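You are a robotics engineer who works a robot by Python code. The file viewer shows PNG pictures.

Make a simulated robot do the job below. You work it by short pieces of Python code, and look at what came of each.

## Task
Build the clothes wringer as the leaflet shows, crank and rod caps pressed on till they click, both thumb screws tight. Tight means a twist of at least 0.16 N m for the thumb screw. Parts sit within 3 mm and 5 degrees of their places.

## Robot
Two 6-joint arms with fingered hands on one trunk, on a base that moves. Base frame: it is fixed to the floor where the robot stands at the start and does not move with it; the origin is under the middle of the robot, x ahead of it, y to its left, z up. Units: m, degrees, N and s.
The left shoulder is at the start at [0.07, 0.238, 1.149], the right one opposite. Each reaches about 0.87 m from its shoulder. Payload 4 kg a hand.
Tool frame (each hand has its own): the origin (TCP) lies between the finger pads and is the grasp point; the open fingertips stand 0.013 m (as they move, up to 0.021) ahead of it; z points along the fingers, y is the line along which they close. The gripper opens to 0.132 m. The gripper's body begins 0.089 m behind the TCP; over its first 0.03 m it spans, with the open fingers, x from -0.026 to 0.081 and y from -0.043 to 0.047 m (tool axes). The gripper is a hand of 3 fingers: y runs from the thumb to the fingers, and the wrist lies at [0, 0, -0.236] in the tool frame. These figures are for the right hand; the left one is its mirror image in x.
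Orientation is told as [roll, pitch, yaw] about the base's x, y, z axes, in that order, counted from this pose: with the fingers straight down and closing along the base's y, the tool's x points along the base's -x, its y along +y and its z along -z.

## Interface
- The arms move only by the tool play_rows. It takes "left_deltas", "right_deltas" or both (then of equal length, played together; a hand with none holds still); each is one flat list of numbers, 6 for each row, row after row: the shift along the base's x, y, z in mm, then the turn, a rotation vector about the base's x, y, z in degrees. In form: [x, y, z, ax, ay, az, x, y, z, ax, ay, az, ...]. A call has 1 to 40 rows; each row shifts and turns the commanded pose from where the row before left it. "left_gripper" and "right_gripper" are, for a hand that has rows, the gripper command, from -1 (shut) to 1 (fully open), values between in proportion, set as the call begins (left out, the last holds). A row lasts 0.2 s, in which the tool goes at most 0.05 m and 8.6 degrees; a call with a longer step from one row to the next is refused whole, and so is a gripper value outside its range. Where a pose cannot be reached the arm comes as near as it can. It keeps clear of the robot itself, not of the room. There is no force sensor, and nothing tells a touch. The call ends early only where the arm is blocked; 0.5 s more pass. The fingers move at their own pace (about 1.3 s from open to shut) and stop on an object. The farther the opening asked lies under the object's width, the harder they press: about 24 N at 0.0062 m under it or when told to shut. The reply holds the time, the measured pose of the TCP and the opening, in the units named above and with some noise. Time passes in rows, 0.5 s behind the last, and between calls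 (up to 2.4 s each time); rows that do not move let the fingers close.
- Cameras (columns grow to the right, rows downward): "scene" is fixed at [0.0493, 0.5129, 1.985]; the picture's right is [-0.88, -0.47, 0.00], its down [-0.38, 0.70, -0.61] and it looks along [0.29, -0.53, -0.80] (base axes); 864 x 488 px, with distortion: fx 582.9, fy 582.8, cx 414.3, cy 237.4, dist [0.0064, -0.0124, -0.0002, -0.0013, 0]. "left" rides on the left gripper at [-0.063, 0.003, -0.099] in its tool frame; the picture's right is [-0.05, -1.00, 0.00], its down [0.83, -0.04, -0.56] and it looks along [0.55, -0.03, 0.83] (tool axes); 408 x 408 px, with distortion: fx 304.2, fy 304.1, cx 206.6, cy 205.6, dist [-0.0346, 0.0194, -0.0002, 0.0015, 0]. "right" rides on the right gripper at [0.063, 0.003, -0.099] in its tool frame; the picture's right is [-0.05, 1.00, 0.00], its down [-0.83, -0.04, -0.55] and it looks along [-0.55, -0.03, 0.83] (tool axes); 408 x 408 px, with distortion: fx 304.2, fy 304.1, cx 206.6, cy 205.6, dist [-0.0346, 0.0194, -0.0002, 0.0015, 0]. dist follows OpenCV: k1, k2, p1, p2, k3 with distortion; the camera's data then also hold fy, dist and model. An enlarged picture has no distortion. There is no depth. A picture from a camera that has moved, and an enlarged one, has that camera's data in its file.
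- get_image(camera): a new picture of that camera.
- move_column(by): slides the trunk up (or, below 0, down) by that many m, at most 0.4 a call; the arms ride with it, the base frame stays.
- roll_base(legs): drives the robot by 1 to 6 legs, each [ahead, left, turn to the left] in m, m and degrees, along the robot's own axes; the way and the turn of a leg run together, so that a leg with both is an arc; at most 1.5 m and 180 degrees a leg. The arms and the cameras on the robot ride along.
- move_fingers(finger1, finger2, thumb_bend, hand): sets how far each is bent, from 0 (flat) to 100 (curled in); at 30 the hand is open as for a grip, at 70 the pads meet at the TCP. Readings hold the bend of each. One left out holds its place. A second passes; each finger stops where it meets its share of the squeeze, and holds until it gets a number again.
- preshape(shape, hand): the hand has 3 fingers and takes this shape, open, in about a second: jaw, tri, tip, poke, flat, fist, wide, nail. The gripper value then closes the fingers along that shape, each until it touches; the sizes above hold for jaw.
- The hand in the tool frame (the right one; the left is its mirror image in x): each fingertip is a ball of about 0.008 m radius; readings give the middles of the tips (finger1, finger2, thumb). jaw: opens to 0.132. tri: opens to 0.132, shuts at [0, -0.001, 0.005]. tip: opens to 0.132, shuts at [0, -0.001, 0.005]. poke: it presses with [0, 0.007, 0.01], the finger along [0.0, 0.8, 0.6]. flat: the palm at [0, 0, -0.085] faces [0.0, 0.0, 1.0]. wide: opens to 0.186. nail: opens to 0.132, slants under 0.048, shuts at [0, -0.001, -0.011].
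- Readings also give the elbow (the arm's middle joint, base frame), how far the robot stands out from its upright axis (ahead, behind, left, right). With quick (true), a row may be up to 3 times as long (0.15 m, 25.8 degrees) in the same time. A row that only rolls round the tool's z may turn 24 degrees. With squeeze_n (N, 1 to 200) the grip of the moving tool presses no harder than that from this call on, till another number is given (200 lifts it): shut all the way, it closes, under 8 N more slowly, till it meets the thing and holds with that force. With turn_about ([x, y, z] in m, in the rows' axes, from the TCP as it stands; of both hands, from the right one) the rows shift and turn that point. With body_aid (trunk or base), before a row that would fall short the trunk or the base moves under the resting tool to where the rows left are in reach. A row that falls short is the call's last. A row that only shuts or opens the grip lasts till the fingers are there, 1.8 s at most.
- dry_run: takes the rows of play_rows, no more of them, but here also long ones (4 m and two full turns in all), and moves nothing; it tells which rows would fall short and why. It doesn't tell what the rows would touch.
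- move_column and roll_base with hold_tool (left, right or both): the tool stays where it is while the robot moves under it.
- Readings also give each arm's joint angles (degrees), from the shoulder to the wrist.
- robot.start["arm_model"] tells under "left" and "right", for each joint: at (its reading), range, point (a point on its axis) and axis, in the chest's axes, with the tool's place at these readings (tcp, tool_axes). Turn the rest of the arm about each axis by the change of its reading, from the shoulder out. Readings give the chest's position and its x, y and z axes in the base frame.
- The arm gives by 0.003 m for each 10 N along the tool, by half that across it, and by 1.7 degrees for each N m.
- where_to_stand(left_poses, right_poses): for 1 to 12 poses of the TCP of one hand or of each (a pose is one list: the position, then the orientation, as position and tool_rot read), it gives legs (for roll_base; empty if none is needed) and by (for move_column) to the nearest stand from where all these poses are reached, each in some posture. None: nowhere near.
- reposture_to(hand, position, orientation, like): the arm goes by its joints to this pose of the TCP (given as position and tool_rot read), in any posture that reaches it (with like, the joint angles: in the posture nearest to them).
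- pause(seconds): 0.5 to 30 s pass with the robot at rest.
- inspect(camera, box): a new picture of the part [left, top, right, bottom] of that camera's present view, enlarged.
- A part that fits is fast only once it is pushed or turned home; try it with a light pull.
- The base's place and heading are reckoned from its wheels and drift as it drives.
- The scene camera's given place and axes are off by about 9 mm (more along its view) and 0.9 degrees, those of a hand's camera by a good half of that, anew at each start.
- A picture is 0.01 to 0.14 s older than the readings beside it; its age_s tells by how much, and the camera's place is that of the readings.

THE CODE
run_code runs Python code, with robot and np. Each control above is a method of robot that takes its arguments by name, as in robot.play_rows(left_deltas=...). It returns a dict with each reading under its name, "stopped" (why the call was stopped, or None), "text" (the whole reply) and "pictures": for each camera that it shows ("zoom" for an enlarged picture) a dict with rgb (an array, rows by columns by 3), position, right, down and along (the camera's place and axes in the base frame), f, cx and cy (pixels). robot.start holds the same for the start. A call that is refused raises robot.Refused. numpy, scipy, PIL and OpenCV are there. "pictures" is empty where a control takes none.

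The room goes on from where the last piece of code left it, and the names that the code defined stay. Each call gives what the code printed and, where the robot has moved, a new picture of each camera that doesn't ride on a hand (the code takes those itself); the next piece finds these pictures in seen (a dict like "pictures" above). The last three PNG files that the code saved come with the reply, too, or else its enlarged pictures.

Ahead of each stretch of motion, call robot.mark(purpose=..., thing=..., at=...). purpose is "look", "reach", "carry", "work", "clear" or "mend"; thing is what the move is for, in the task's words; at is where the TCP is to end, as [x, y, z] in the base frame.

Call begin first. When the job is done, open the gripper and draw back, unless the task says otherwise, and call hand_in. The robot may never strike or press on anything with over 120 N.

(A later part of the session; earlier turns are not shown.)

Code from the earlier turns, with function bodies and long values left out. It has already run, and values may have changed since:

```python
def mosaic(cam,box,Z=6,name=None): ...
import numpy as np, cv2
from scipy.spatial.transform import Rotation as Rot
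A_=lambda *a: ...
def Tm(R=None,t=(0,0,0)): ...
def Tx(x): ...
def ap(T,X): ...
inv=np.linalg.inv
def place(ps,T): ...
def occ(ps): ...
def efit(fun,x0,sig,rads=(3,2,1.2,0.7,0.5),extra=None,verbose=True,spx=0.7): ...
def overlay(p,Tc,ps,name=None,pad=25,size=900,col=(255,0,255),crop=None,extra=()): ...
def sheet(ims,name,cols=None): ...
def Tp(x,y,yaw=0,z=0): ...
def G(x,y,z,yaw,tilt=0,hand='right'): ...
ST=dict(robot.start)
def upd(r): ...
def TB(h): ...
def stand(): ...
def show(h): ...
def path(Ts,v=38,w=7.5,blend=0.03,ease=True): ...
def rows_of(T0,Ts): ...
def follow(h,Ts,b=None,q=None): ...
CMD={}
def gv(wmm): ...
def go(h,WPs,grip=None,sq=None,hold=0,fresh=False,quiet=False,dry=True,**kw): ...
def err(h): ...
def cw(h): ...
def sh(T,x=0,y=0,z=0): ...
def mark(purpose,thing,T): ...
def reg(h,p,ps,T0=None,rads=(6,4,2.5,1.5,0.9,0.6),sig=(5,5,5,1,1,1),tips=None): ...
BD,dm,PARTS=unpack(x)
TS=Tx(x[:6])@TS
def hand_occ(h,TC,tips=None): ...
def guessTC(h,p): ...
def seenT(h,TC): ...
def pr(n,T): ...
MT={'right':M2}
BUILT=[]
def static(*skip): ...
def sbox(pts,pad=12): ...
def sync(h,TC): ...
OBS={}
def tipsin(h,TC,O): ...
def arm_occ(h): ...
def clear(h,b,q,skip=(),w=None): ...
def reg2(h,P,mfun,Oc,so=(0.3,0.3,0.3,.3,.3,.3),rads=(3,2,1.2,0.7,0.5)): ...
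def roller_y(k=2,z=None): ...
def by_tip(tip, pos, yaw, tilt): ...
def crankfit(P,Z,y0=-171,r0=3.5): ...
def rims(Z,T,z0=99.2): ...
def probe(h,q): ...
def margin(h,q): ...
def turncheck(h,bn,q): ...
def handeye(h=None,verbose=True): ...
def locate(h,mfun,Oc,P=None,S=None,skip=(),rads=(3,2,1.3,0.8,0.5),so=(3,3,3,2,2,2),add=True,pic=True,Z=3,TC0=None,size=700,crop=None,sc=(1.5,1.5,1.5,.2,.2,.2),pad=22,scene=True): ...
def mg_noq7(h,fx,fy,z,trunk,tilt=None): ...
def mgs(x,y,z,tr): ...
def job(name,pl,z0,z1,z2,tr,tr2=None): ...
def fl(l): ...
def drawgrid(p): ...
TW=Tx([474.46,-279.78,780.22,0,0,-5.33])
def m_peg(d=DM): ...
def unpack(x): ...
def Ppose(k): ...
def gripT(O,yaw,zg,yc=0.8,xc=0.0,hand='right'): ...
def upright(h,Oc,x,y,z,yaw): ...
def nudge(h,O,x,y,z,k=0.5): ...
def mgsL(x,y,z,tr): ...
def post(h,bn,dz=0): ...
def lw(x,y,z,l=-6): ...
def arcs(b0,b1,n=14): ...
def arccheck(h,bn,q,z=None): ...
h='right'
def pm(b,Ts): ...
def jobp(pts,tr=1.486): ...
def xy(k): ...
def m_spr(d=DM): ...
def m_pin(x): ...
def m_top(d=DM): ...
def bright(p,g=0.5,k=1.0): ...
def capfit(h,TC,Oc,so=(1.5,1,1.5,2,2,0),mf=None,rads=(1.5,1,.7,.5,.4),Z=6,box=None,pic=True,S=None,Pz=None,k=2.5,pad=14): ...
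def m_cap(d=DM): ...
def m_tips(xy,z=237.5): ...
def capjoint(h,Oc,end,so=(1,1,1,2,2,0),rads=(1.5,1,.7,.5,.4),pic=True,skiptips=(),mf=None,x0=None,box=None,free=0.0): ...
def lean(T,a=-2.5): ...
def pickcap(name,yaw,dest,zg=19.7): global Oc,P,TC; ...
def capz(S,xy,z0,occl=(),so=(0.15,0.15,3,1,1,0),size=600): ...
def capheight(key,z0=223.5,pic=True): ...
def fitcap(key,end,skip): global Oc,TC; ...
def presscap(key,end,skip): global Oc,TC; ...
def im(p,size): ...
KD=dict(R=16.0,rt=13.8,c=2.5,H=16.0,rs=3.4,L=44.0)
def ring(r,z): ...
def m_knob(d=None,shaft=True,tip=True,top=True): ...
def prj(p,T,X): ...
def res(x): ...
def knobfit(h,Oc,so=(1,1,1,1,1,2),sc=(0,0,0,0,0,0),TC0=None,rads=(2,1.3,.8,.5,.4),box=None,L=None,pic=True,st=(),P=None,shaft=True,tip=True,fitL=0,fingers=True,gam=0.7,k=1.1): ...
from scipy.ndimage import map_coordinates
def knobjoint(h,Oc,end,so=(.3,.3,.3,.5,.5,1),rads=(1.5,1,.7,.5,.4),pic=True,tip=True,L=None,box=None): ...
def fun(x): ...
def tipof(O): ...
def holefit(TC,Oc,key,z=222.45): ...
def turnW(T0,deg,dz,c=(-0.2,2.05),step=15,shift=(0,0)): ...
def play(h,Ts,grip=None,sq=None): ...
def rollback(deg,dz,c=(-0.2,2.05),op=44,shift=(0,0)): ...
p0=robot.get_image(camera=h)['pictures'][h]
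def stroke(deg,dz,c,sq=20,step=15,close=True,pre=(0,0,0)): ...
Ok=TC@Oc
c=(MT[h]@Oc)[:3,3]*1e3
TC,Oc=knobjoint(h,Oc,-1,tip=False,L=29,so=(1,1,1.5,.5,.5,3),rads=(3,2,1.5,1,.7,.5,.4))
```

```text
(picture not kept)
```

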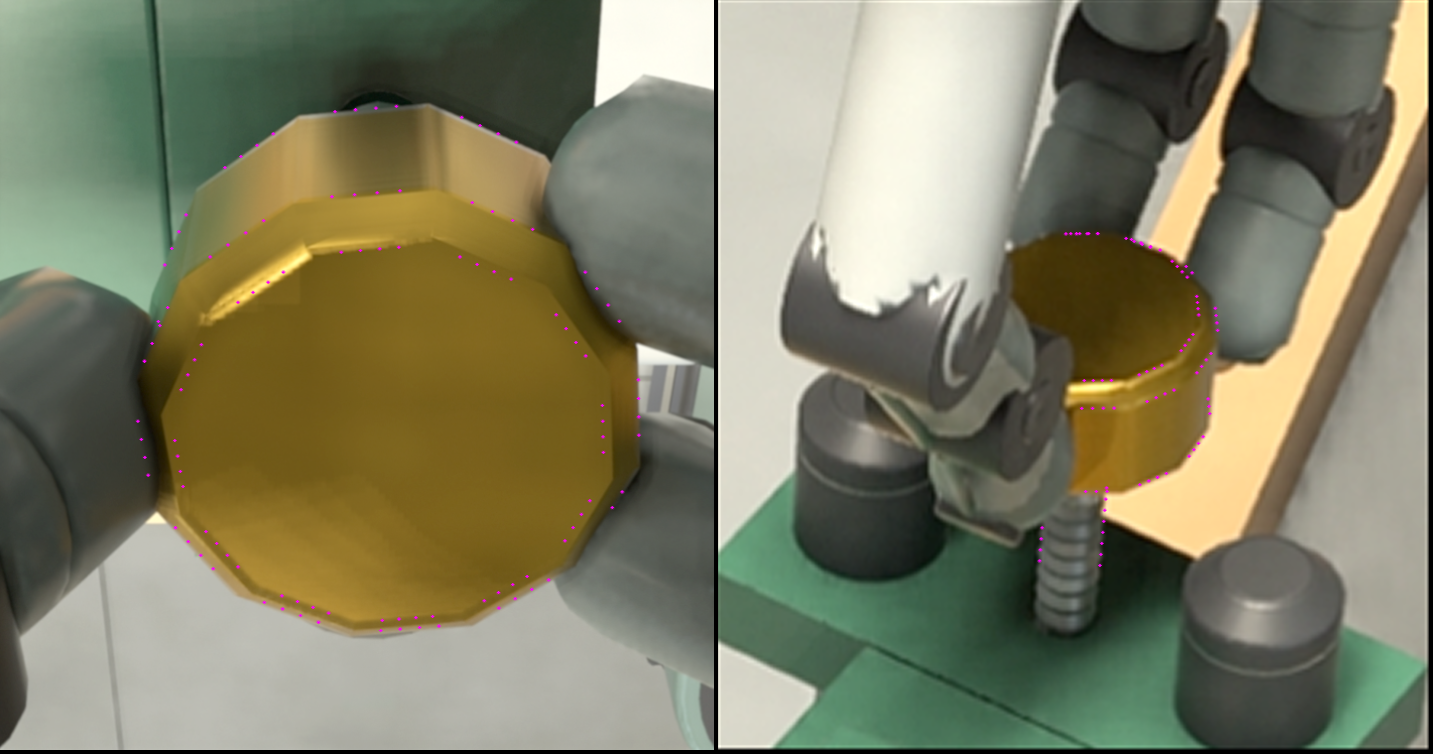

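```python
def cycle(rise,L,deg=330,c=(0.3,1.5),dz=-2.75,sq=20,back=330):
    global TC,Oc
    rollback(back,rise,c=c)
    TC,Oc=knobjoint(h,Oc,-1,tip=False,L=L,so=(2,2,2,.5,.5,3),rads=(4,3,2,1.5,1,.7,.5,.4),pic=False)
    print(tipsin(h,TC,TC@Oc));cc=(MT[h]@Oc)[:3,3]*1e3;z0=(TC@Oc)[2,3]*1e3
    assert abs(cc[0])<2.5 and abs(cc[1]-1.6)<2.5 and -6.5<cc[2]<-0.5
    stroke(deg,dz,c,sq=sq);print(ST['right_fingertips'])
    TC,Oc=knobjoint(h,Oc,-1,tip=False,L=L-3,so=(1,1,1.5,.5,.5,5),rads=(3,2,1.5,1,.7,.5,.4));print('descent %.2f'%(z0-(TC@Oc)[2,3]*1e3))
cycle(0.6,29)
```

```text
t 441.3 right W pos [   2.2 -149.1  273.1] rot [  1.1  -0.4 153. ] grip 44.5 bend [57.0, 57.0, 56.0] q [14, 46, 0, 78, 45, -96, -165] trunk 1.489
   meas-cmd [ 0.48  0.52  1.04 -0.04 -0.15  0.04]
reg [ 2.17 -0.74  1.16 -0.01 -0.41 -0.33]
fit n,med px: [(117, 0.91), (137, 0.32), (547, 0.69)]
cam [-0.17  0.17 -0.26  0.01  0.04 -0.01] obj [ 1.03  1.36 -1.18 -0.09  0.4  -0.07  0.  ] sd [0.03 0.05 0.1  0.16 0.18 0.65 0.  ]
KNOB [  -0.34 -150.58  273.5 ] [-0.49  0.41 65.18]
in tool [-0.43  0.5  -1.14] [179.     0.14 -92.04]
tip at [  -0.12 -151.03  228.65] L 29.0
[[-29.8 -11.4  -6.6]
 [-29.2  12.3  -5.2]
 [ 33.1  -0.9  -5. ]]
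t 447.6 right W pos [   0.2 -147.7  271.6] rot [   0.8   -0.4 -177.4] grip 24.4 bend [64.0, 63.0, 62.0] q [14, 45, 0, 78, 44, -97, 166] trunk 1.490
   meas-cmd [-0.6   1.82  2.29  0.34 -0.13 -0.37]
[[0.0117, 0.0191, 0.004], [-0.0112, 0.0194, 0.0052], [0.0002, -0.0206, 0.004]]
reg [ 1.08  0.41  2.11  0.23  0.26 -0.78]
fit n,med px: [(90, 1.54), (40, 1.47), (349, 0.81)]
cam [ 0.18 -0.12 -0.09 -0.02 -0.04 -0.  ] obj [-0.9  -1.07  1.61  0.25 -0.63  0.88  0.  ] sd [0.04 0.07 0.14 0.21 0.29 0.84 0.  ]
KNOB [   0.42 -151.28  272.53] [-0.51 -0.12 96.35]
in tool [ 0.64  1.36 -2.77] [179.25   0.75 -92.94]
tip at [   0.78 -151.15  230.69] L 26.0
descent 0.96
at 448 s; pictures: scene, n.png, o.png
```

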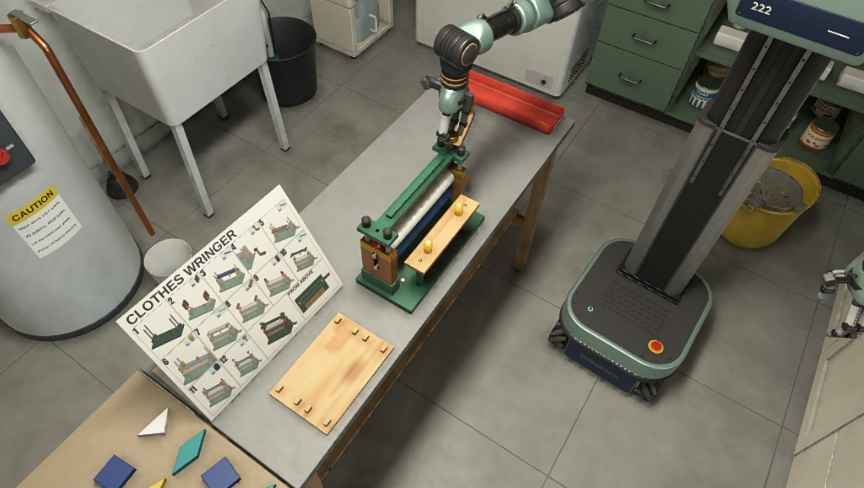

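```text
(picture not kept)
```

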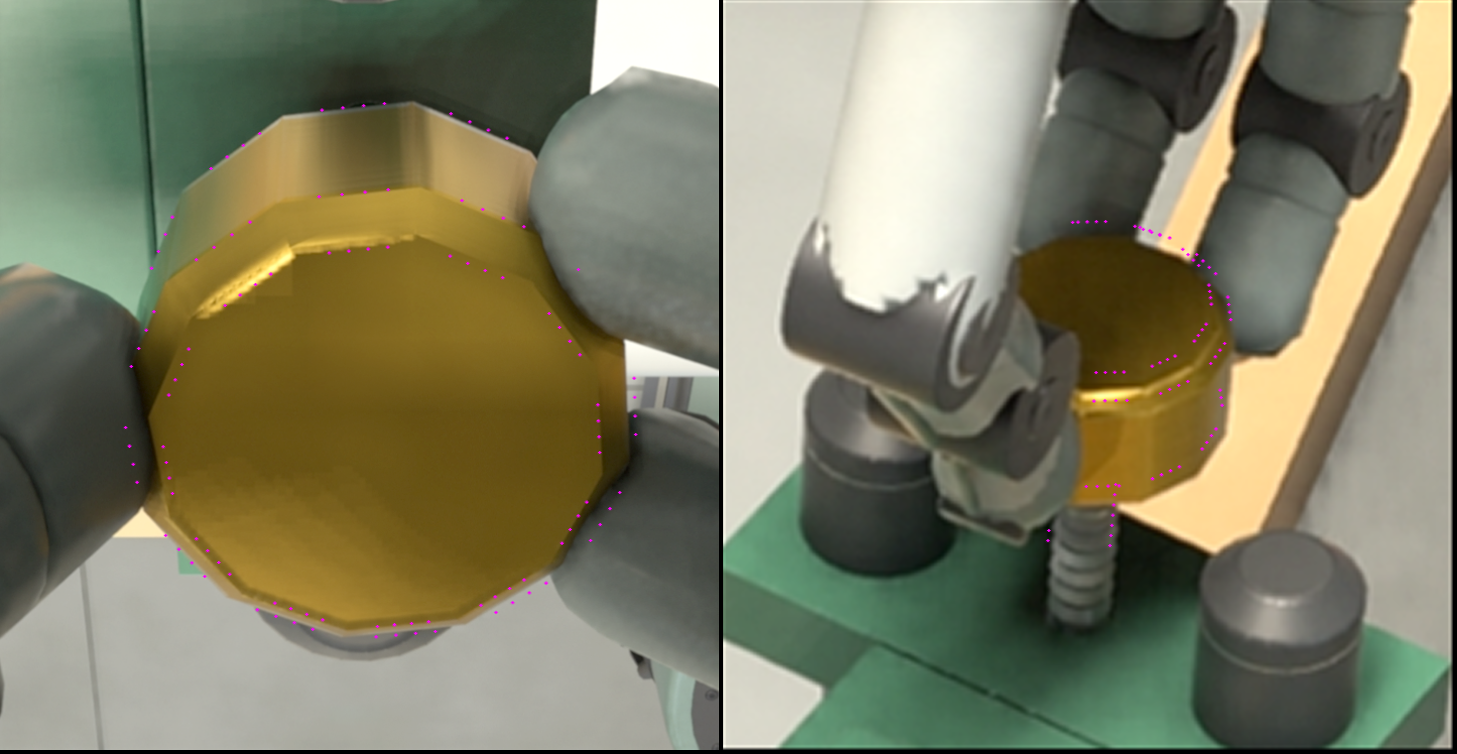

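```python
AX={'R':(-0.5,-150.65),'L':(-0.7,149.8)}
def knobon(key,z,L=24,pic=True,yaws=None):
    """knob on its known axis: height from the scene view, turn in the hand from the hand view"""
    global TC,Oc
    P=mosaic(h,[0,0,408,408],3);st=[p for p in static() if not(p['k']=='cyl' and abs(p['r']-BD['tr']/1e3)<1e-6)]
    TC0=guessTC(h,P);Ok=Tp(*AX[key],0,z)
    xx,_=efit(lambda x:[(P,TC0@Tx(x),st+hand_occ(h,TC0@Tx(x))+occ(place(m_knob(),Ok)))],np.zeros(6),[3,3,3,.25,.25,.4],rads=(6,4,3,2,1.3),verbose=False);TC0=TC0@Tx(xx)
    Pz=bright(mosaic(h,[140,105,290,255],6),0.7,1.1);g=Pz['rgb'].astype(float).sum(2)
    from scipy.ndimage import gaussian_gradient_magnitude as ggm
    E=np.sqrt(ggm(g,2.5));best=[]
    for a in np.arange(0,30,1.5):
        X=[]
        for r,zz in ((KD['R'],-KD['c']),(KD['rt']+0.4,0)):
            v=ring(r,zz);X+=[v[i]*(1-t)+v[(i+1)%12]*t for i in range(12) for t in (0.03,0.15,0.3,0.5,0.7,0.85,0.97)]
        q=prj(Pz,TC0,ap(Tp(*AX[key],a,z),np.array(X)/1e3))
        best.append(max((map_coordinates(E,[q[:,1]+dy,q[:,0]+dx],order=1).mean(),a,dx,dy) for dx in range(-18,19,3) for dy in range(-18,19,3)))
    b=max(best);print('search',np.round(b,1))
    s=0.118/Pz['f']*1e3;TC0=TC0@Tx([-b[2]*s,-b[3]*s,0,0,0,0])
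    TC,Oc=knobfit(h,inv(TC0)@Tp(*AX[key],b[1],z),so=(.3,.3,1.5,.3,.3,2),sc=(1,1,1,.15,.15,.15),TC0=TC0,rads=(1.5,1,.7,.5,.4),st=st,P=P,pic=pic,tip=False,L=L,box=[140,105,290,255])
    return (TC@Oc)[2,3]*1e3
knobon('R',270.7)
```

```text
search [3.2 7.5 6.  3. ]
fit n,med px: [(92, 1.73), (71, 0.28), (328, 0.77)]
cam [0.02 0.27 0.64 0.09 0.08 0.01] obj [ 0.53 -0.05  0.58  0.15 -0.11 -1.05  0.  ] sd [0.06 0.04 0.13 0.22 0.16 0.78 0.  ]
KNOB [  -0.39 -150.82  270.82] [ 0.07 -0.2   6.49]
in tool [ 0.23  1.14 -1.64] [-179.19    0.34   -3.  ]
tip at [  -0.26 -150.75  230.97] L 24.0
at 448 s; pictures: o.png
```

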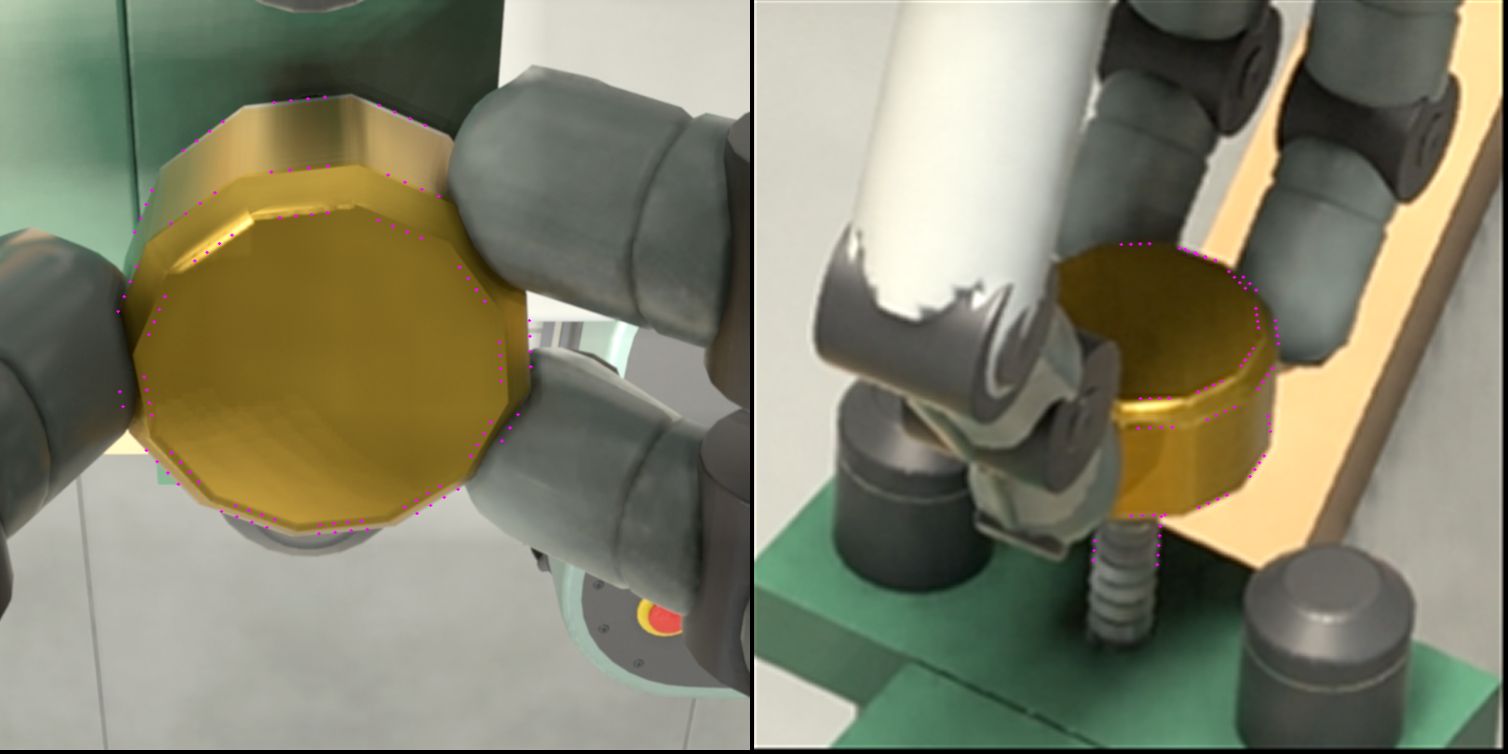

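```python
ZK=[281.74,278.9,276.25,273.45,270.8]
def cycle(key,rise,deg=330,c=(0.3,1.5),sq=20,back=330,step=15):
    global TC,Oc
    rollback(back,rise,c=c)
    z0=knobon(key,ZK[-1],L=ZK[-1]-246,pic=False)
    print(tipsin(h,TC,TC@Oc));cc=(MT[h]@Oc)[:3,3]*1e3
    assert abs(cc[0])<2.5 and abs(cc[1]-1.6)<2.5 and -6.5<cc[2]<-0.5
    dz=-3.0*deg/360
    stroke(deg,dz,c,sq=sq,step=step);print(ST['right_fingertips'])
    z1=knobon(key,z0+dz,L=z0+dz-246);print('descent %.2f'%(z0-z1));ZK.append(z1)
cycle('R',-0.3)
```

```text
t 453.1 right W pos [   0.1 -148.1  271.7] rot [  1.2  -0.4 153.1] grip 43.8 bend [57.0, 57.0, 57.0] q [14, 45, 0, 78, 45, -96, -165] trunk 1.490
   meas-cmd [-1.61  1.45  2.69 -0.13 -0.1   0.14]
search [ 3.6  6.   3.  -3. ]
fit n,med px: [(117, 1.06), (130, 0.34), (555, 0.7)]
cam [ 0.18  0.09 -0.03  0.06  0.01 -0.01] obj [ 0.07  0.25 -0.16 -0.42 -0.03  0.27  0.  ] sd [0.04 0.03 0.1  0.16 0.15 0.63 0.  ]
KNOB [  -0.52 -150.59  270.66] [-0.45 -0.07  6.29]
in tool [ 0.32  0.16 -0.82] [-179.91    0.79  -32.84]
tip at [  -0.43 -150.9   230.02] L 24.8
[[ -6.1 -31.5  -5. ]
 [-26.4 -18.9  -5.2]
 [ 16.4  25.5  -5.7]]
t 459.3 right W pos [  -0.4 -141.2  266.8] rot [   0.7   -0.3 -176.4] grip 16.5 bend [80.0, 59.0, 65.0] q [15, 45, 0, 78, 43, -96, 164] trunk 1.490
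   meas-cmd [-1.25  8.28  0.54  0.45 -0.22  0.63]
[[0.0117, -0.0102, -0.0069], [-0.0116, 0.0248, 0.0074], [-0.0002, -0.0136, 0.002]]
search [ 2.4 22.5 -6.  -9. ]
fit n,med px: [(30, 1.06), (43, 0.86), (251, 0.88)]
cam [-0.39 -0.58  0.21  0.01  0.02 -0.01] obj [ 0.5  -0.19  0.79 -0.01 -0.27  1.49  0.  ] sd [0.09 0.09 0.23 0.28 0.24 1.09 0.  ]
KNOB [   0.4  -150.28  268.18] [-0.03 -0.28 24.01]
in tool [ 2.61  8.29 -3.14] [-179.38    0.6   -20.45]
tip at [   0.58 -150.22  230.42] L 21.9
descent 2.48
at 459 s; pictures: scene, n.png, o.png
```

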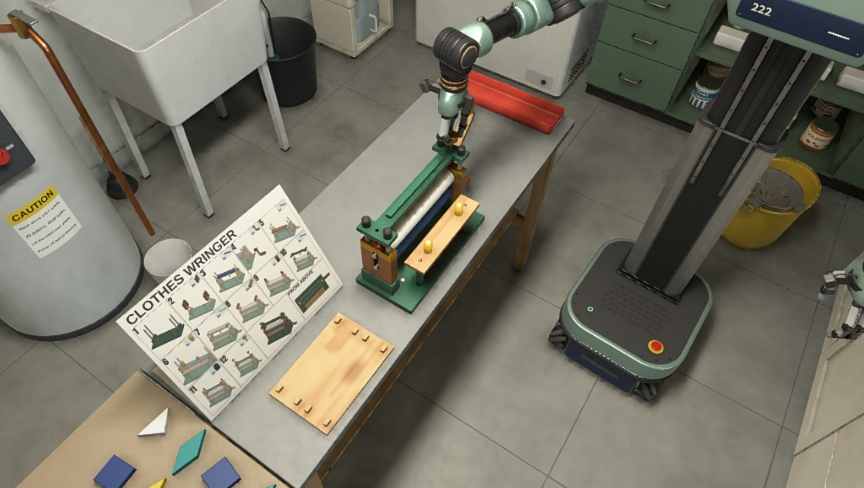

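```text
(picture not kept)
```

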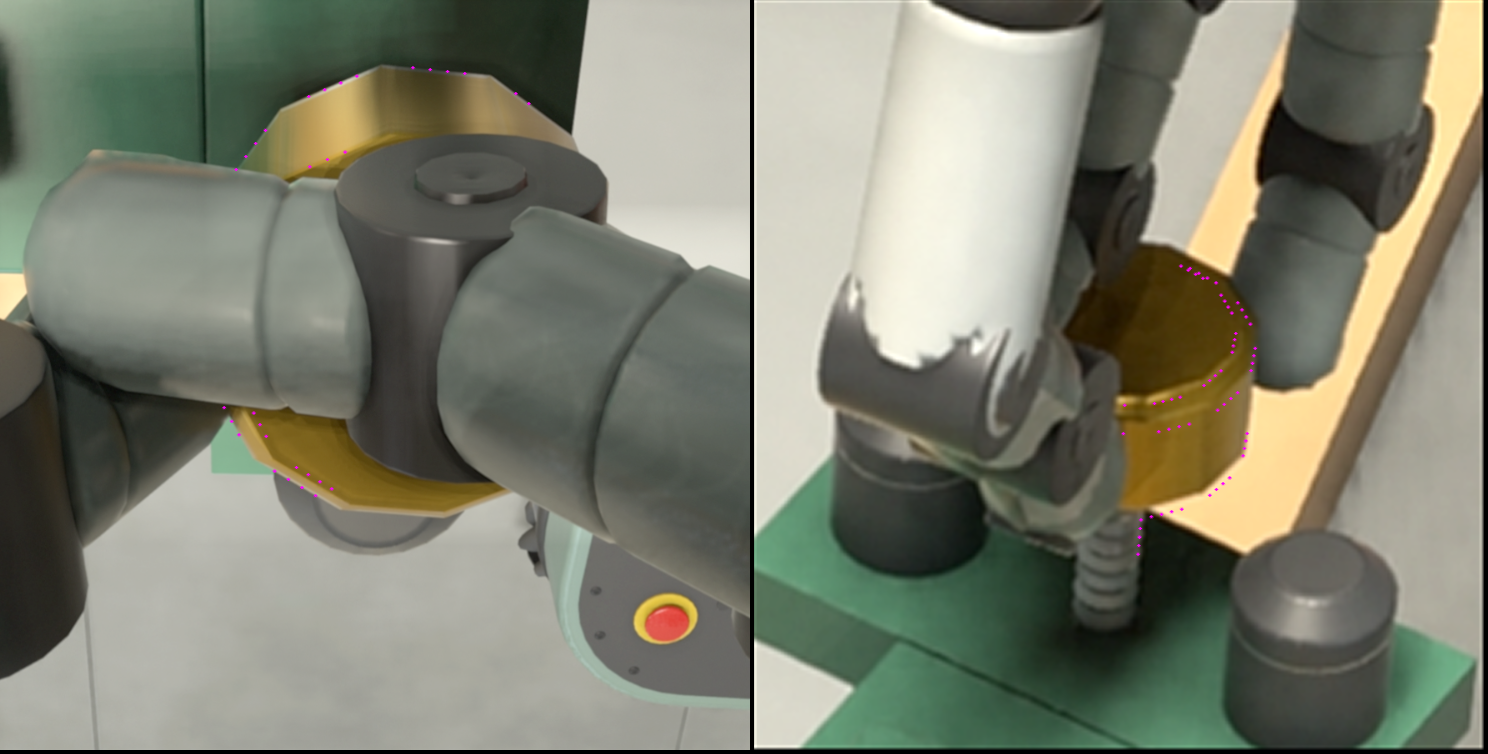

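```python
T0=cw(h)
mark('mend','thumb screw',sh(T0,z=9))
play(h,[T0,sh(T0,z=5),sh(T0,z=9),sh(T0,z=9)],grip=46)
print(ST['right_fingertips'])
z=knobon('R',269.7,L=23)
print(tipsin(h,TC,TC@Oc))
```

```text
t 461.5 right W pos [  -0.1 -148.9  276.6] rot [   1.1   -0.5 -177.1] grip 47.1 bend [56.0, 56.0, 55.0] q [14, 46, 0, 79, 45, -97, 166] trunk 1.490
   meas-cmd [-0.9   0.59  1.34  0.04 -0.05 -0.06]
[[0.012, 0.032, 0.0042], [-0.0124, 0.0311, 0.0052], [0.0001, -0.0311, 0.0043]]
search [ 3.1 22.5  9.  -6. ]
fit n,med px: [(94, 1.15), (75, 0.57), (326, 0.86)]
cam [ 0.46 -0.49  0.31  0.04  0.03  0.01] obj [ 0.6  -0.25  0.57 -0.02 -0.33  2.86  0.  ] sd [0.05 0.04 0.13 0.2  0.18 0.73 0.  ]
KNOB [   0.45 -151.17  269.71] [-0.07 -0.35 25.37]
in tool [1.73 0.63 5.56] [-179.53    0.9   -21.58]
tip at [   0.69 -151.11  230.86] L 23.0
[[ -2.  -32.9   1.7]
 [-24.3 -23.1   0.9]
 [ 10.2  30.1   0.8]]
at 462 s; pictures: scene, o.png
```

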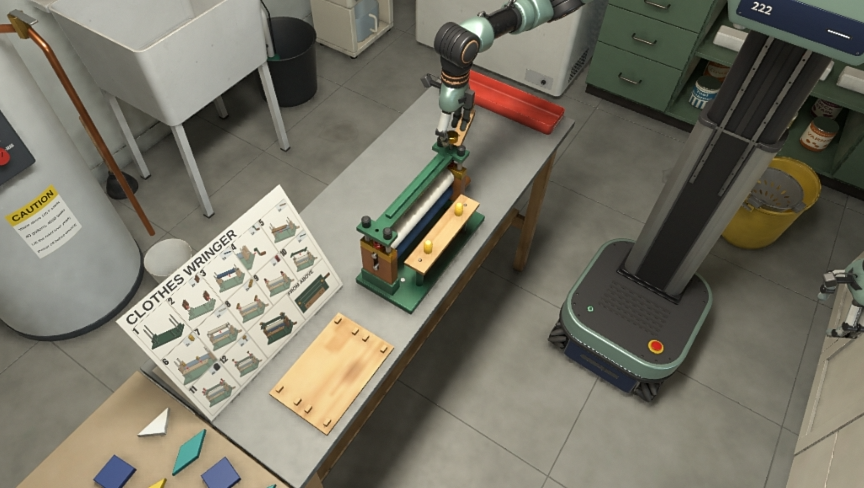

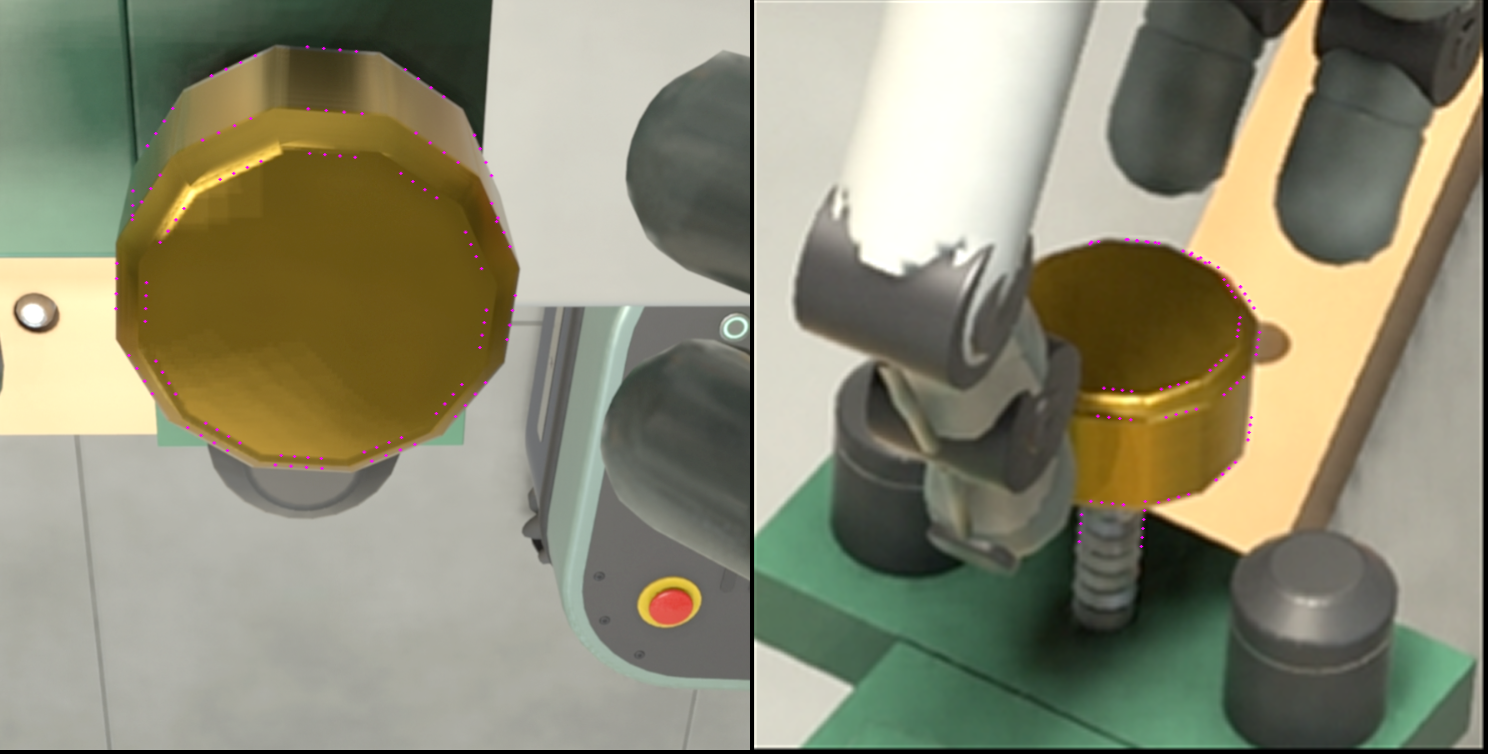

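```python
ZK[-1]=269.6
T0=cw(h);W=turnW(T0,-51.6,-10.0,c=(0.8,1.2),step=8)
mark('reach','thumb screw',W[-1])
play(h,W,grip=44)
z=knobon('R',269.6,L=23)
print(tipsin(h,TC,TC@Oc))
```

```text
t 463.3 right W pos [   0.5 -150.4  266.2] rot [   1.1   -0.5 -125.4] grip 42.8 bend [57.0, 57.0, 57.0] q [14, 45, 0, 79, 43, -96, 114] trunk 1.490
   meas-cmd [ 0.3   0.24  0.94  0.06 -0.    0.04]
search [ 3.7 25.5 12.   0. ]
fit n,med px: [(118, 1.39), (99, 0.47), (314, 0.78)]
cam [ 0.44  0.01  0.17  0.02  0.04 -0.02] obj [ 0.71  0.6   0.9   0.11 -0.22 -0.21  0.  ] sd [0.05 0.04 0.11 0.19 0.15 0.68 0.  ]
KNOB [   0.24 -150.18  270.36] [ 0.09 -0.25 25.32]
in tool [ 1.77  0.72 -2.52] [-178.53    0.12   29.31]
tip at [   0.37 -150.05  231.51] L 23.0
[[ 22.9 -21.1  -6.8]
 [  2.7 -32.9  -7.1]
 [-17.8  26.9  -7.6]]
at 463 s; pictures: scene, o.png
```

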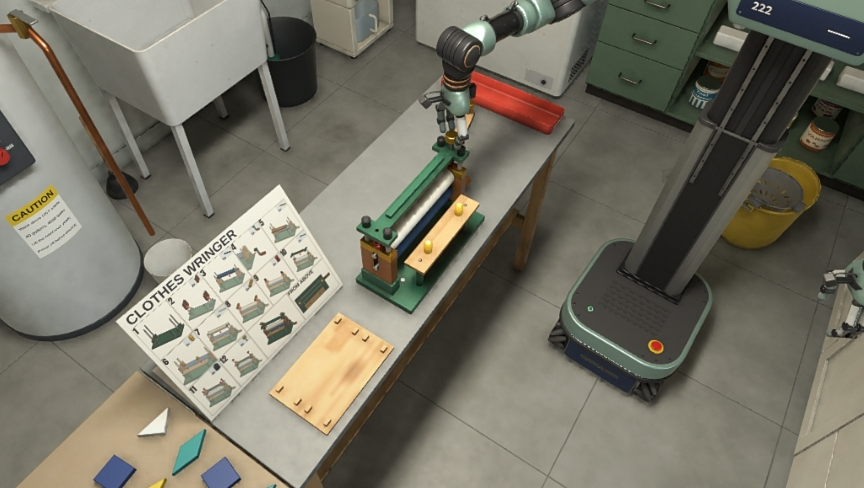

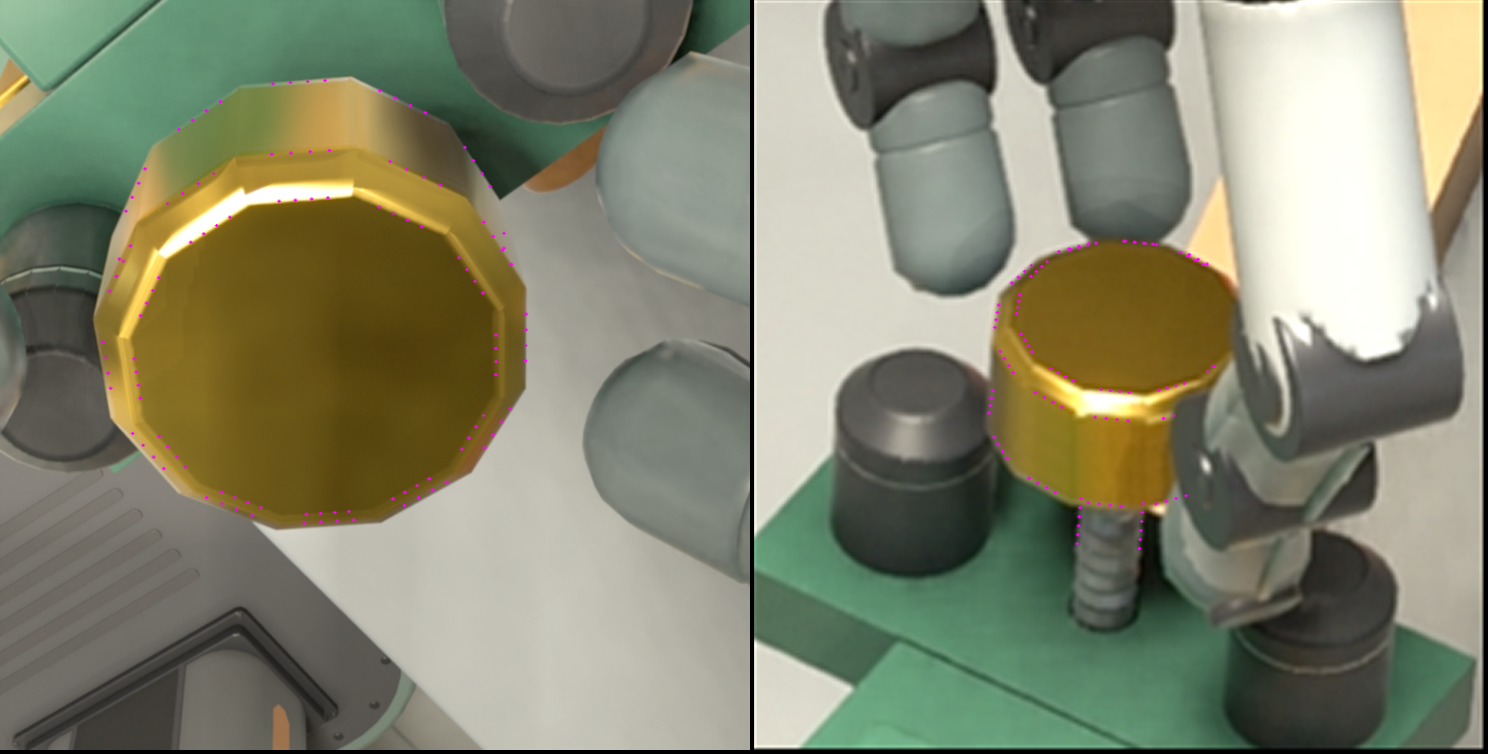

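```python
Tt=seenT(h,TC);d=Tt[:3,:3]@A_(1.0,-0.3,0)
T0=sh(cw(h),d[0],d[1],-2.2)
mark('work','thumb screw',T0)
play(h,[T0,T0],grip=39)
play(h,[T0,T0,T0],grip=0,sq=24);print(ST['right_fingertips'])
z=knobon('R',269.6,L=23,pic=False);A0=(TC.copy(),Oc.copy(),cw(h))
play(h,turnW(T0,15,0,c=(0.5,1.3),step=3),grip=0,sq=24);print(ST['right_fingertips'])
z=knobon('R',269.6,L=23);A1=(TC.copy(),Oc.copy(),cw(h))
def yawW(T): return np.degrees(np.arctan2(T[1,0],T[0,0]))
print('hand turned',yawW(seenT(h,A1[0]))-yawW(seenT(h,A0[0])),'knob turned (mod 30)',yawW(A1[0]@A1[1])-yawW(A0[0]@A0[1]))
```

```text
t 464.2 right W pos [  -1.  -149.2  264.9] rot [   1.1   -0.4 -125.5] grip 37.1 bend [58.0, 59.0, 59.0] q [14, 45, 0, 79, 42, -96, 114] trunk 1.490
   meas-cmd [-1.54  0.43  1.84  0.14 -0.06 -0.06]
t 465.7 right W pos [  -0.9 -149.1  264.3] rot [   1.1   -0.4 -125.4] grip 23.4 bend [63.0, 64.0, 63.0] q [14, 44, 0, 78, 42, -96, 114] trunk 1.489
   meas-cmd [-1.45  0.54  1.24  0.14 -0.06  0.04]
[[0.0122, 0.0204, 0.0052], [-0.0122, 0.0192, 0.005], [0.0001, -0.02, 0.0042]]
search [ 3.3 25.5  6.   6. ]
fit n,med px: [(111, 1.77), (83, 0.84), (282, 0.54)]
cam [ 0.5   0.08  0.54  0.   -0.05 -0.02] obj [ 1.02  0.67  1.56  0.09 -0.18 -0.52  0.  ] sd [0.06 0.04 0.12 0.21 0.17 0.73 0.  ]
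KNOB [   0.23 -150.16  270.77] [ 0.14 -0.16 24.97]
in tool [ 1.47  2.24 -4.95] [-178.41   -0.08   29.7 ]
tip at [   0.28 -150.03  231.92] L 23.0
t 467.0 right W pos [  -1.3 -147.2  265.8] rot [   1.    -0.7 -139.7] grip 23.3 bend [64.0, 63.0, 63.0] q [14, 44, 0, 77, 42, -96, 128] trunk 1.489
   meas-cmd [-1.97  2.07  2.74  0.01  0.2   0.74]
[[0.0113, 0.0185, 0.0048], [-0.0126, 0.0202, 0.0054], [0.0001, -0.02, 0.0042]]
search [ 3.3 27.   9.   6. ]
fit n,med px: [(94, 1.19), (38, 1.64), (345, 0.85)]
cam [ 0.58  0.19 -0.19 -0.08 -0.01  0.  ] obj [ 1.15  0.58  1.74  0.39 -0.22 -1.4   0.  ] sd [0.06 0.03 0.13 0.21 0.16 0.69 0.  ]
KNOB [   0.46 -150.15  271.7 ] [ 0.39 -0.13 25.59]
in tool [ 0.14  2.24 -5.47] [-178.37    0.7    15.37]
tip at [   0.43 -149.87  232.85] L 23.0
hand turned -13.712007772538541 knob turned (mod 30) 0.6251801280046045
at 467 s; pictures: scene, n.png, o.png
```

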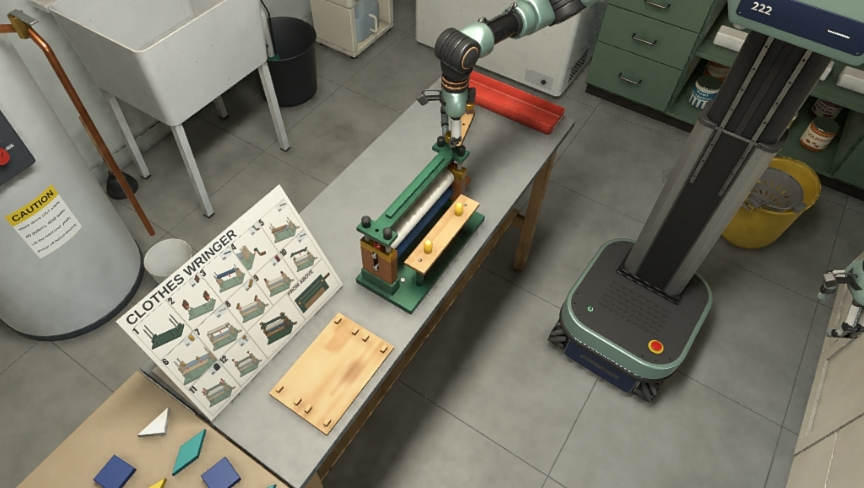

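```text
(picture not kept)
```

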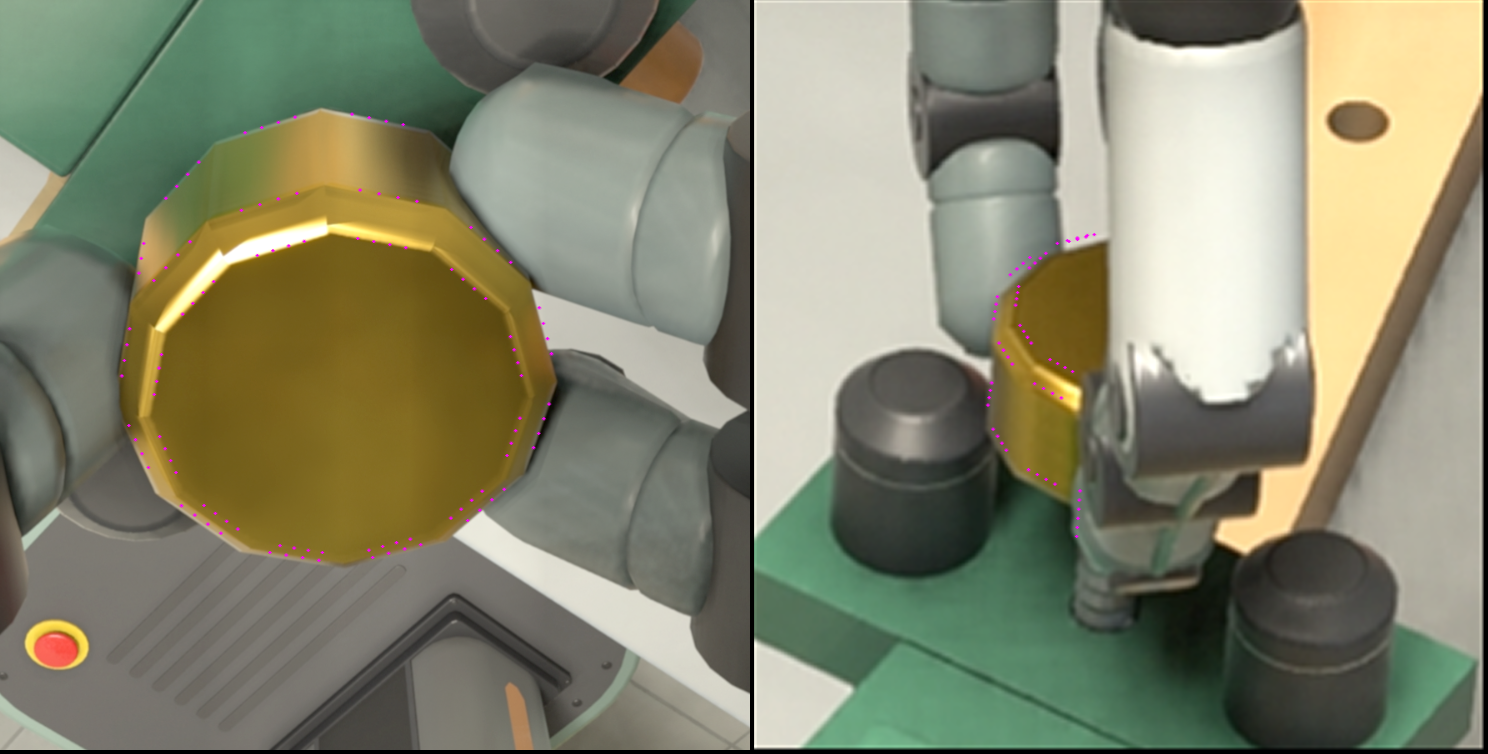

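```python
Tc0=cw(h);print(yawW(Tc0));pr('cmd',Tc0)
S2=Ppose('scr2');print(S2[:3,3]*1e3)
# 12-gon turn of the second screw from the scene view
Sz=bright(mosaic('scene',sbox(np.array(ring(20,70)+ring(20,15))/1e3+A_(138,-497.5,0)/1e3,3),6),0.8,1.3)
best=[]
for a in (0,6,12,18,24):
    O=Tp(138.1,-497.0,a,64.8)
    x,sd=efit(lambda x:[(Sz,TS,place(m_knob(dict(KD,L=26),tip=False),O@Tx(x))+arm_occ(h)+hand_occ(h,TC))],np.zeros(6),[2,2,.3,.5,.5,6],rads=(1.5,1,.7,.5));pr('scr2',O@Tx(x));best.append(O@Tx(x))
sheet([overlay(Sz,TS,place(m_knob(dict(KD,L=26),tip=False),b),size=600,crop=[0,0,Sz['rgb'].shape[1],Sz['rgb'].shape[0]]) for b in best[:5:2]],'o.png')
```

```text
39.59457001685771
cmd [   0.67 -149.31  263.1 ] [178.87   0.55  39.59]
[ 138.0489 -497.7059    0.    ]
fit n,med px: [(0, None)]
scr2 [ 138.1 -497.    64.8] [0. 0. 0.]
fit n,med px: [(0, None)]
scr2 [ 138.1 -497.    64.8] [0. 0. 6.]
fit n,med px: [(0, None)]
scr2 [ 138.1 -497.    64.8] [ 0.  0. 12.]
fit n,med px: [(0, None)]
scr2 [ 138.1 -497.    64.8] [ 0.  0. 18.]
fit n,med px: [(0, None)]
scr2 [ 138.1 -497.    64.8] [ 0.  0. 24.]
at 467 s; pictures: o.png
```

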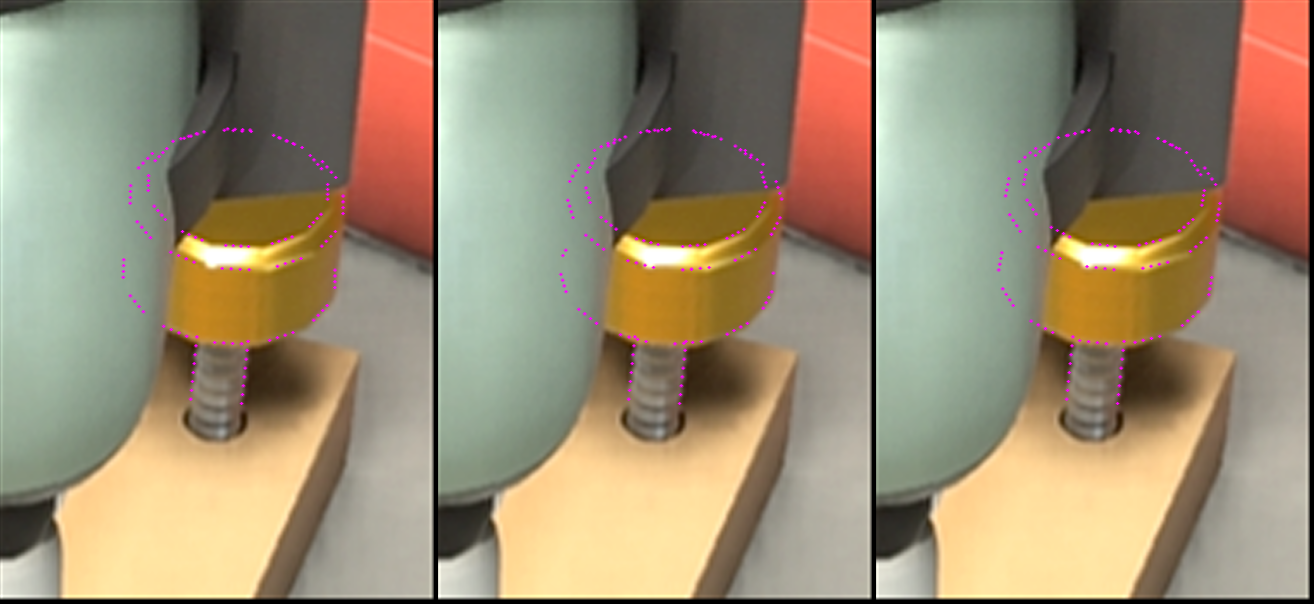

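```python
OBS['scrR']=np.array([[-0.5,-150.5,262,16.],[-0.5,-150.5,240,5],[-0.5,-150.5,230,5]])
BUILT.append((lambda:m_knob(dict(KD,L=31),tip=False),Tp(-0.2,-150.5,25.3,269.6)))
Tr=sh(Tc0,z=30)
W=[Tr,G(12,-205,282,272),G(55,-305,212,335),G(108,-425,140,402),lean(G(138,-497,108,450),-1.0),lean(G(138,-497,92,450),-1.0)]
Ts=path([TB(h)]+[TW@T for T in W],v=40,w=18,blend=0.02)
f=follow(h,Ts,None,None);print([(round(a[0]),np.round(a[2]).astype(int).tolist()) for a in f]);print([clear(h,stand(),a[2])[0] for a in f])
print(np.round(np.array(rows_of(TB(h),Ts)).reshape(-1,6),1))
```

```text
[(17, [14, 46, 0, 80, 45, -98, 128]), (19, [9, 51, 0, 84, 50, -96, 114]), (23, [3, 56, 0, 87, 56, -92, 99]), (29, [-4, 61, 0, 90, 61, -86, 84]), (38, [-13, 67, 0, 90, 67, -77, 67]), (44, [-22, 72, 0, 90, 72, -68, 49]), (36, [-30, 76, 0, 88, 77, -59, 30]), (28, [-38, 79, 0, 86, 82, -51, 10]), (21, [-45, 80, 0, 84, 86, -45, -11]), (19, [-47, 77, 0, 80, 88, -42, -34]), (19, [-47, 73, 0, 76, 89, -41, -58]), (20, [-46, 69, 0, 71, 91, -41, -83]), (21, [-45, 66, 0, 66, 94, -41, -108]), (24, [-42, 62, 0, 59, 95, -42, -133]), (30, [-36, 58, 0, 53, 92, -44, -142])]
[(-2, 'fingers', 'scrR'), (-2, 'fingers', 'scrR'), (9, 'fingers', 'scrR'), (26, 'fingers', 'scrR'), (46, 'fingers', 'capRR'), (52, 'fingers', 'top'), (65, 'cam', 'scrR'), (97, 'fingers', 'top'), (130, 'fingers', 'crank'), (154, 'fingers', 'crank'), (170, 'fingers', 'crank'), (184, 'fingers', 'crank'), (207, 'fingers', 'crank'), (237, 'fingers', 'crank'), (242, 'fingers', 'crank')]
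[[  1.4  -3.1  18.7   0.   -0.1   0.9]
 [  2.7 -19.1   4.6   0.4   0.2  16.9]
 [  2.2 -18.7  -3.7   0.4   0.2  17.3]
 [  3.4 -20.2  -6.2   0.3   0.2  17.3]
 [  8.6 -27.3 -17.5   0.    0.   17.3]
 [  9.5 -28.4 -19.3   0.    0.   17.3]
 [  9.5 -28.4 -19.3   0.    0.   17.3]
 [ 10.1 -30.  -19.    0.    0.   17.3]
 [ 11.  -31.9 -18.6   0.    0.   17.3]
 [ 11.  -31.9 -18.5   0.    0.   17.2]
 [ 11.  -31.9 -18.5   0.    0.   17.3]
 [  9.8 -29.3 -14.9   0.1   0.2  17.3]
 [  8.6 -26.8 -11.6   0.2   0.3  17.3]
 [  8.6 -26.8 -14.    0.2   0.3  17.3]
 [  2.1  -6.4 -16.3   0.    0.1   4.1]]
at 467 s; pictures: none, as the robot has not moved
```

```python
Tr=sh(Tc0,z=30)
mark('clear','thumb screw',Tr)
play(h,[Tc0,Tc0,sh(Tc0,z=8),sh(Tc0,z=20),Tr],grip=48)
P=mosaic(h,[0,0,408,408],3)
TC=reg(h,P,static(),T0=guessTC(h,P),rads=(4,2.5,1.5,.9,.6),sig=(2,2,2,.25,.25,.4));sync(h,TC)
W=[G(12,-205,288,268),G(55,-305,214,333),G(108,-425,140,402),lean(G(136,-497,110,450),-1.2),lean(G(136,-497,92,450),-1.2)]
Ts=path([cw(h)]+W,v=40,w=18,blend=0.02)
f=follow(h,[TW@T for T in Ts],None,None);print(min(a[0] for a in f),[clear(h,stand(),a[2])[0] for a in f][:5])
mark('reach','thumb screw',G(138,-497,60,90))
try: play(h,Ts,grip=48)
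except robot.Refused as e:
    print('refused',str(e)[:300]);go(h,W,v=40,w=8.3)
```

```text
t 469.2 right W pos [   0.4 -148.   293.9] rot [   1.3   -0.7 -140.7] grip 47.0 bend [55.0, 56.0, 56.0] q [15, 47, 0, 81, 45, -100, 130] trunk 1.489
   meas-cmd [-0.3   1.31  0.84 -0.22  0.01 -0.26]
fit n,med px: [(580, 1.06)]
reg [ 0.58  1.27  1.7   0.17 -0.04 -0.24] sd [0.11 0.12 0.2  0.05 0.04 0.05]
17.056144570445937 [(7, 'fingers', 'scrR'), (4, 'fingers', 'scrR'), (21, 'fingers', 'scrR'), (43, 'fingers', 'capRR'), (52, 'fingers', 'top')]
refused row 2 steps farther than a row can; nothing moved
t 476.0 right W pos [ 137.8 -494.5   94.7] rot [ 1.1  0.1 89.8] grip 47.2 bend [55.0, 56.0, 56.0] q [-37, 59, 0, 54, 92, -44, -140] trunk 1.491
   meas-cmd [ 1.84  2.55  2.74 -0.1  -0.1  -0.17]
at 476 s; pictures: scene, 4551_zoom.png, 4552_zoom.png, 4553_zoom.png
```

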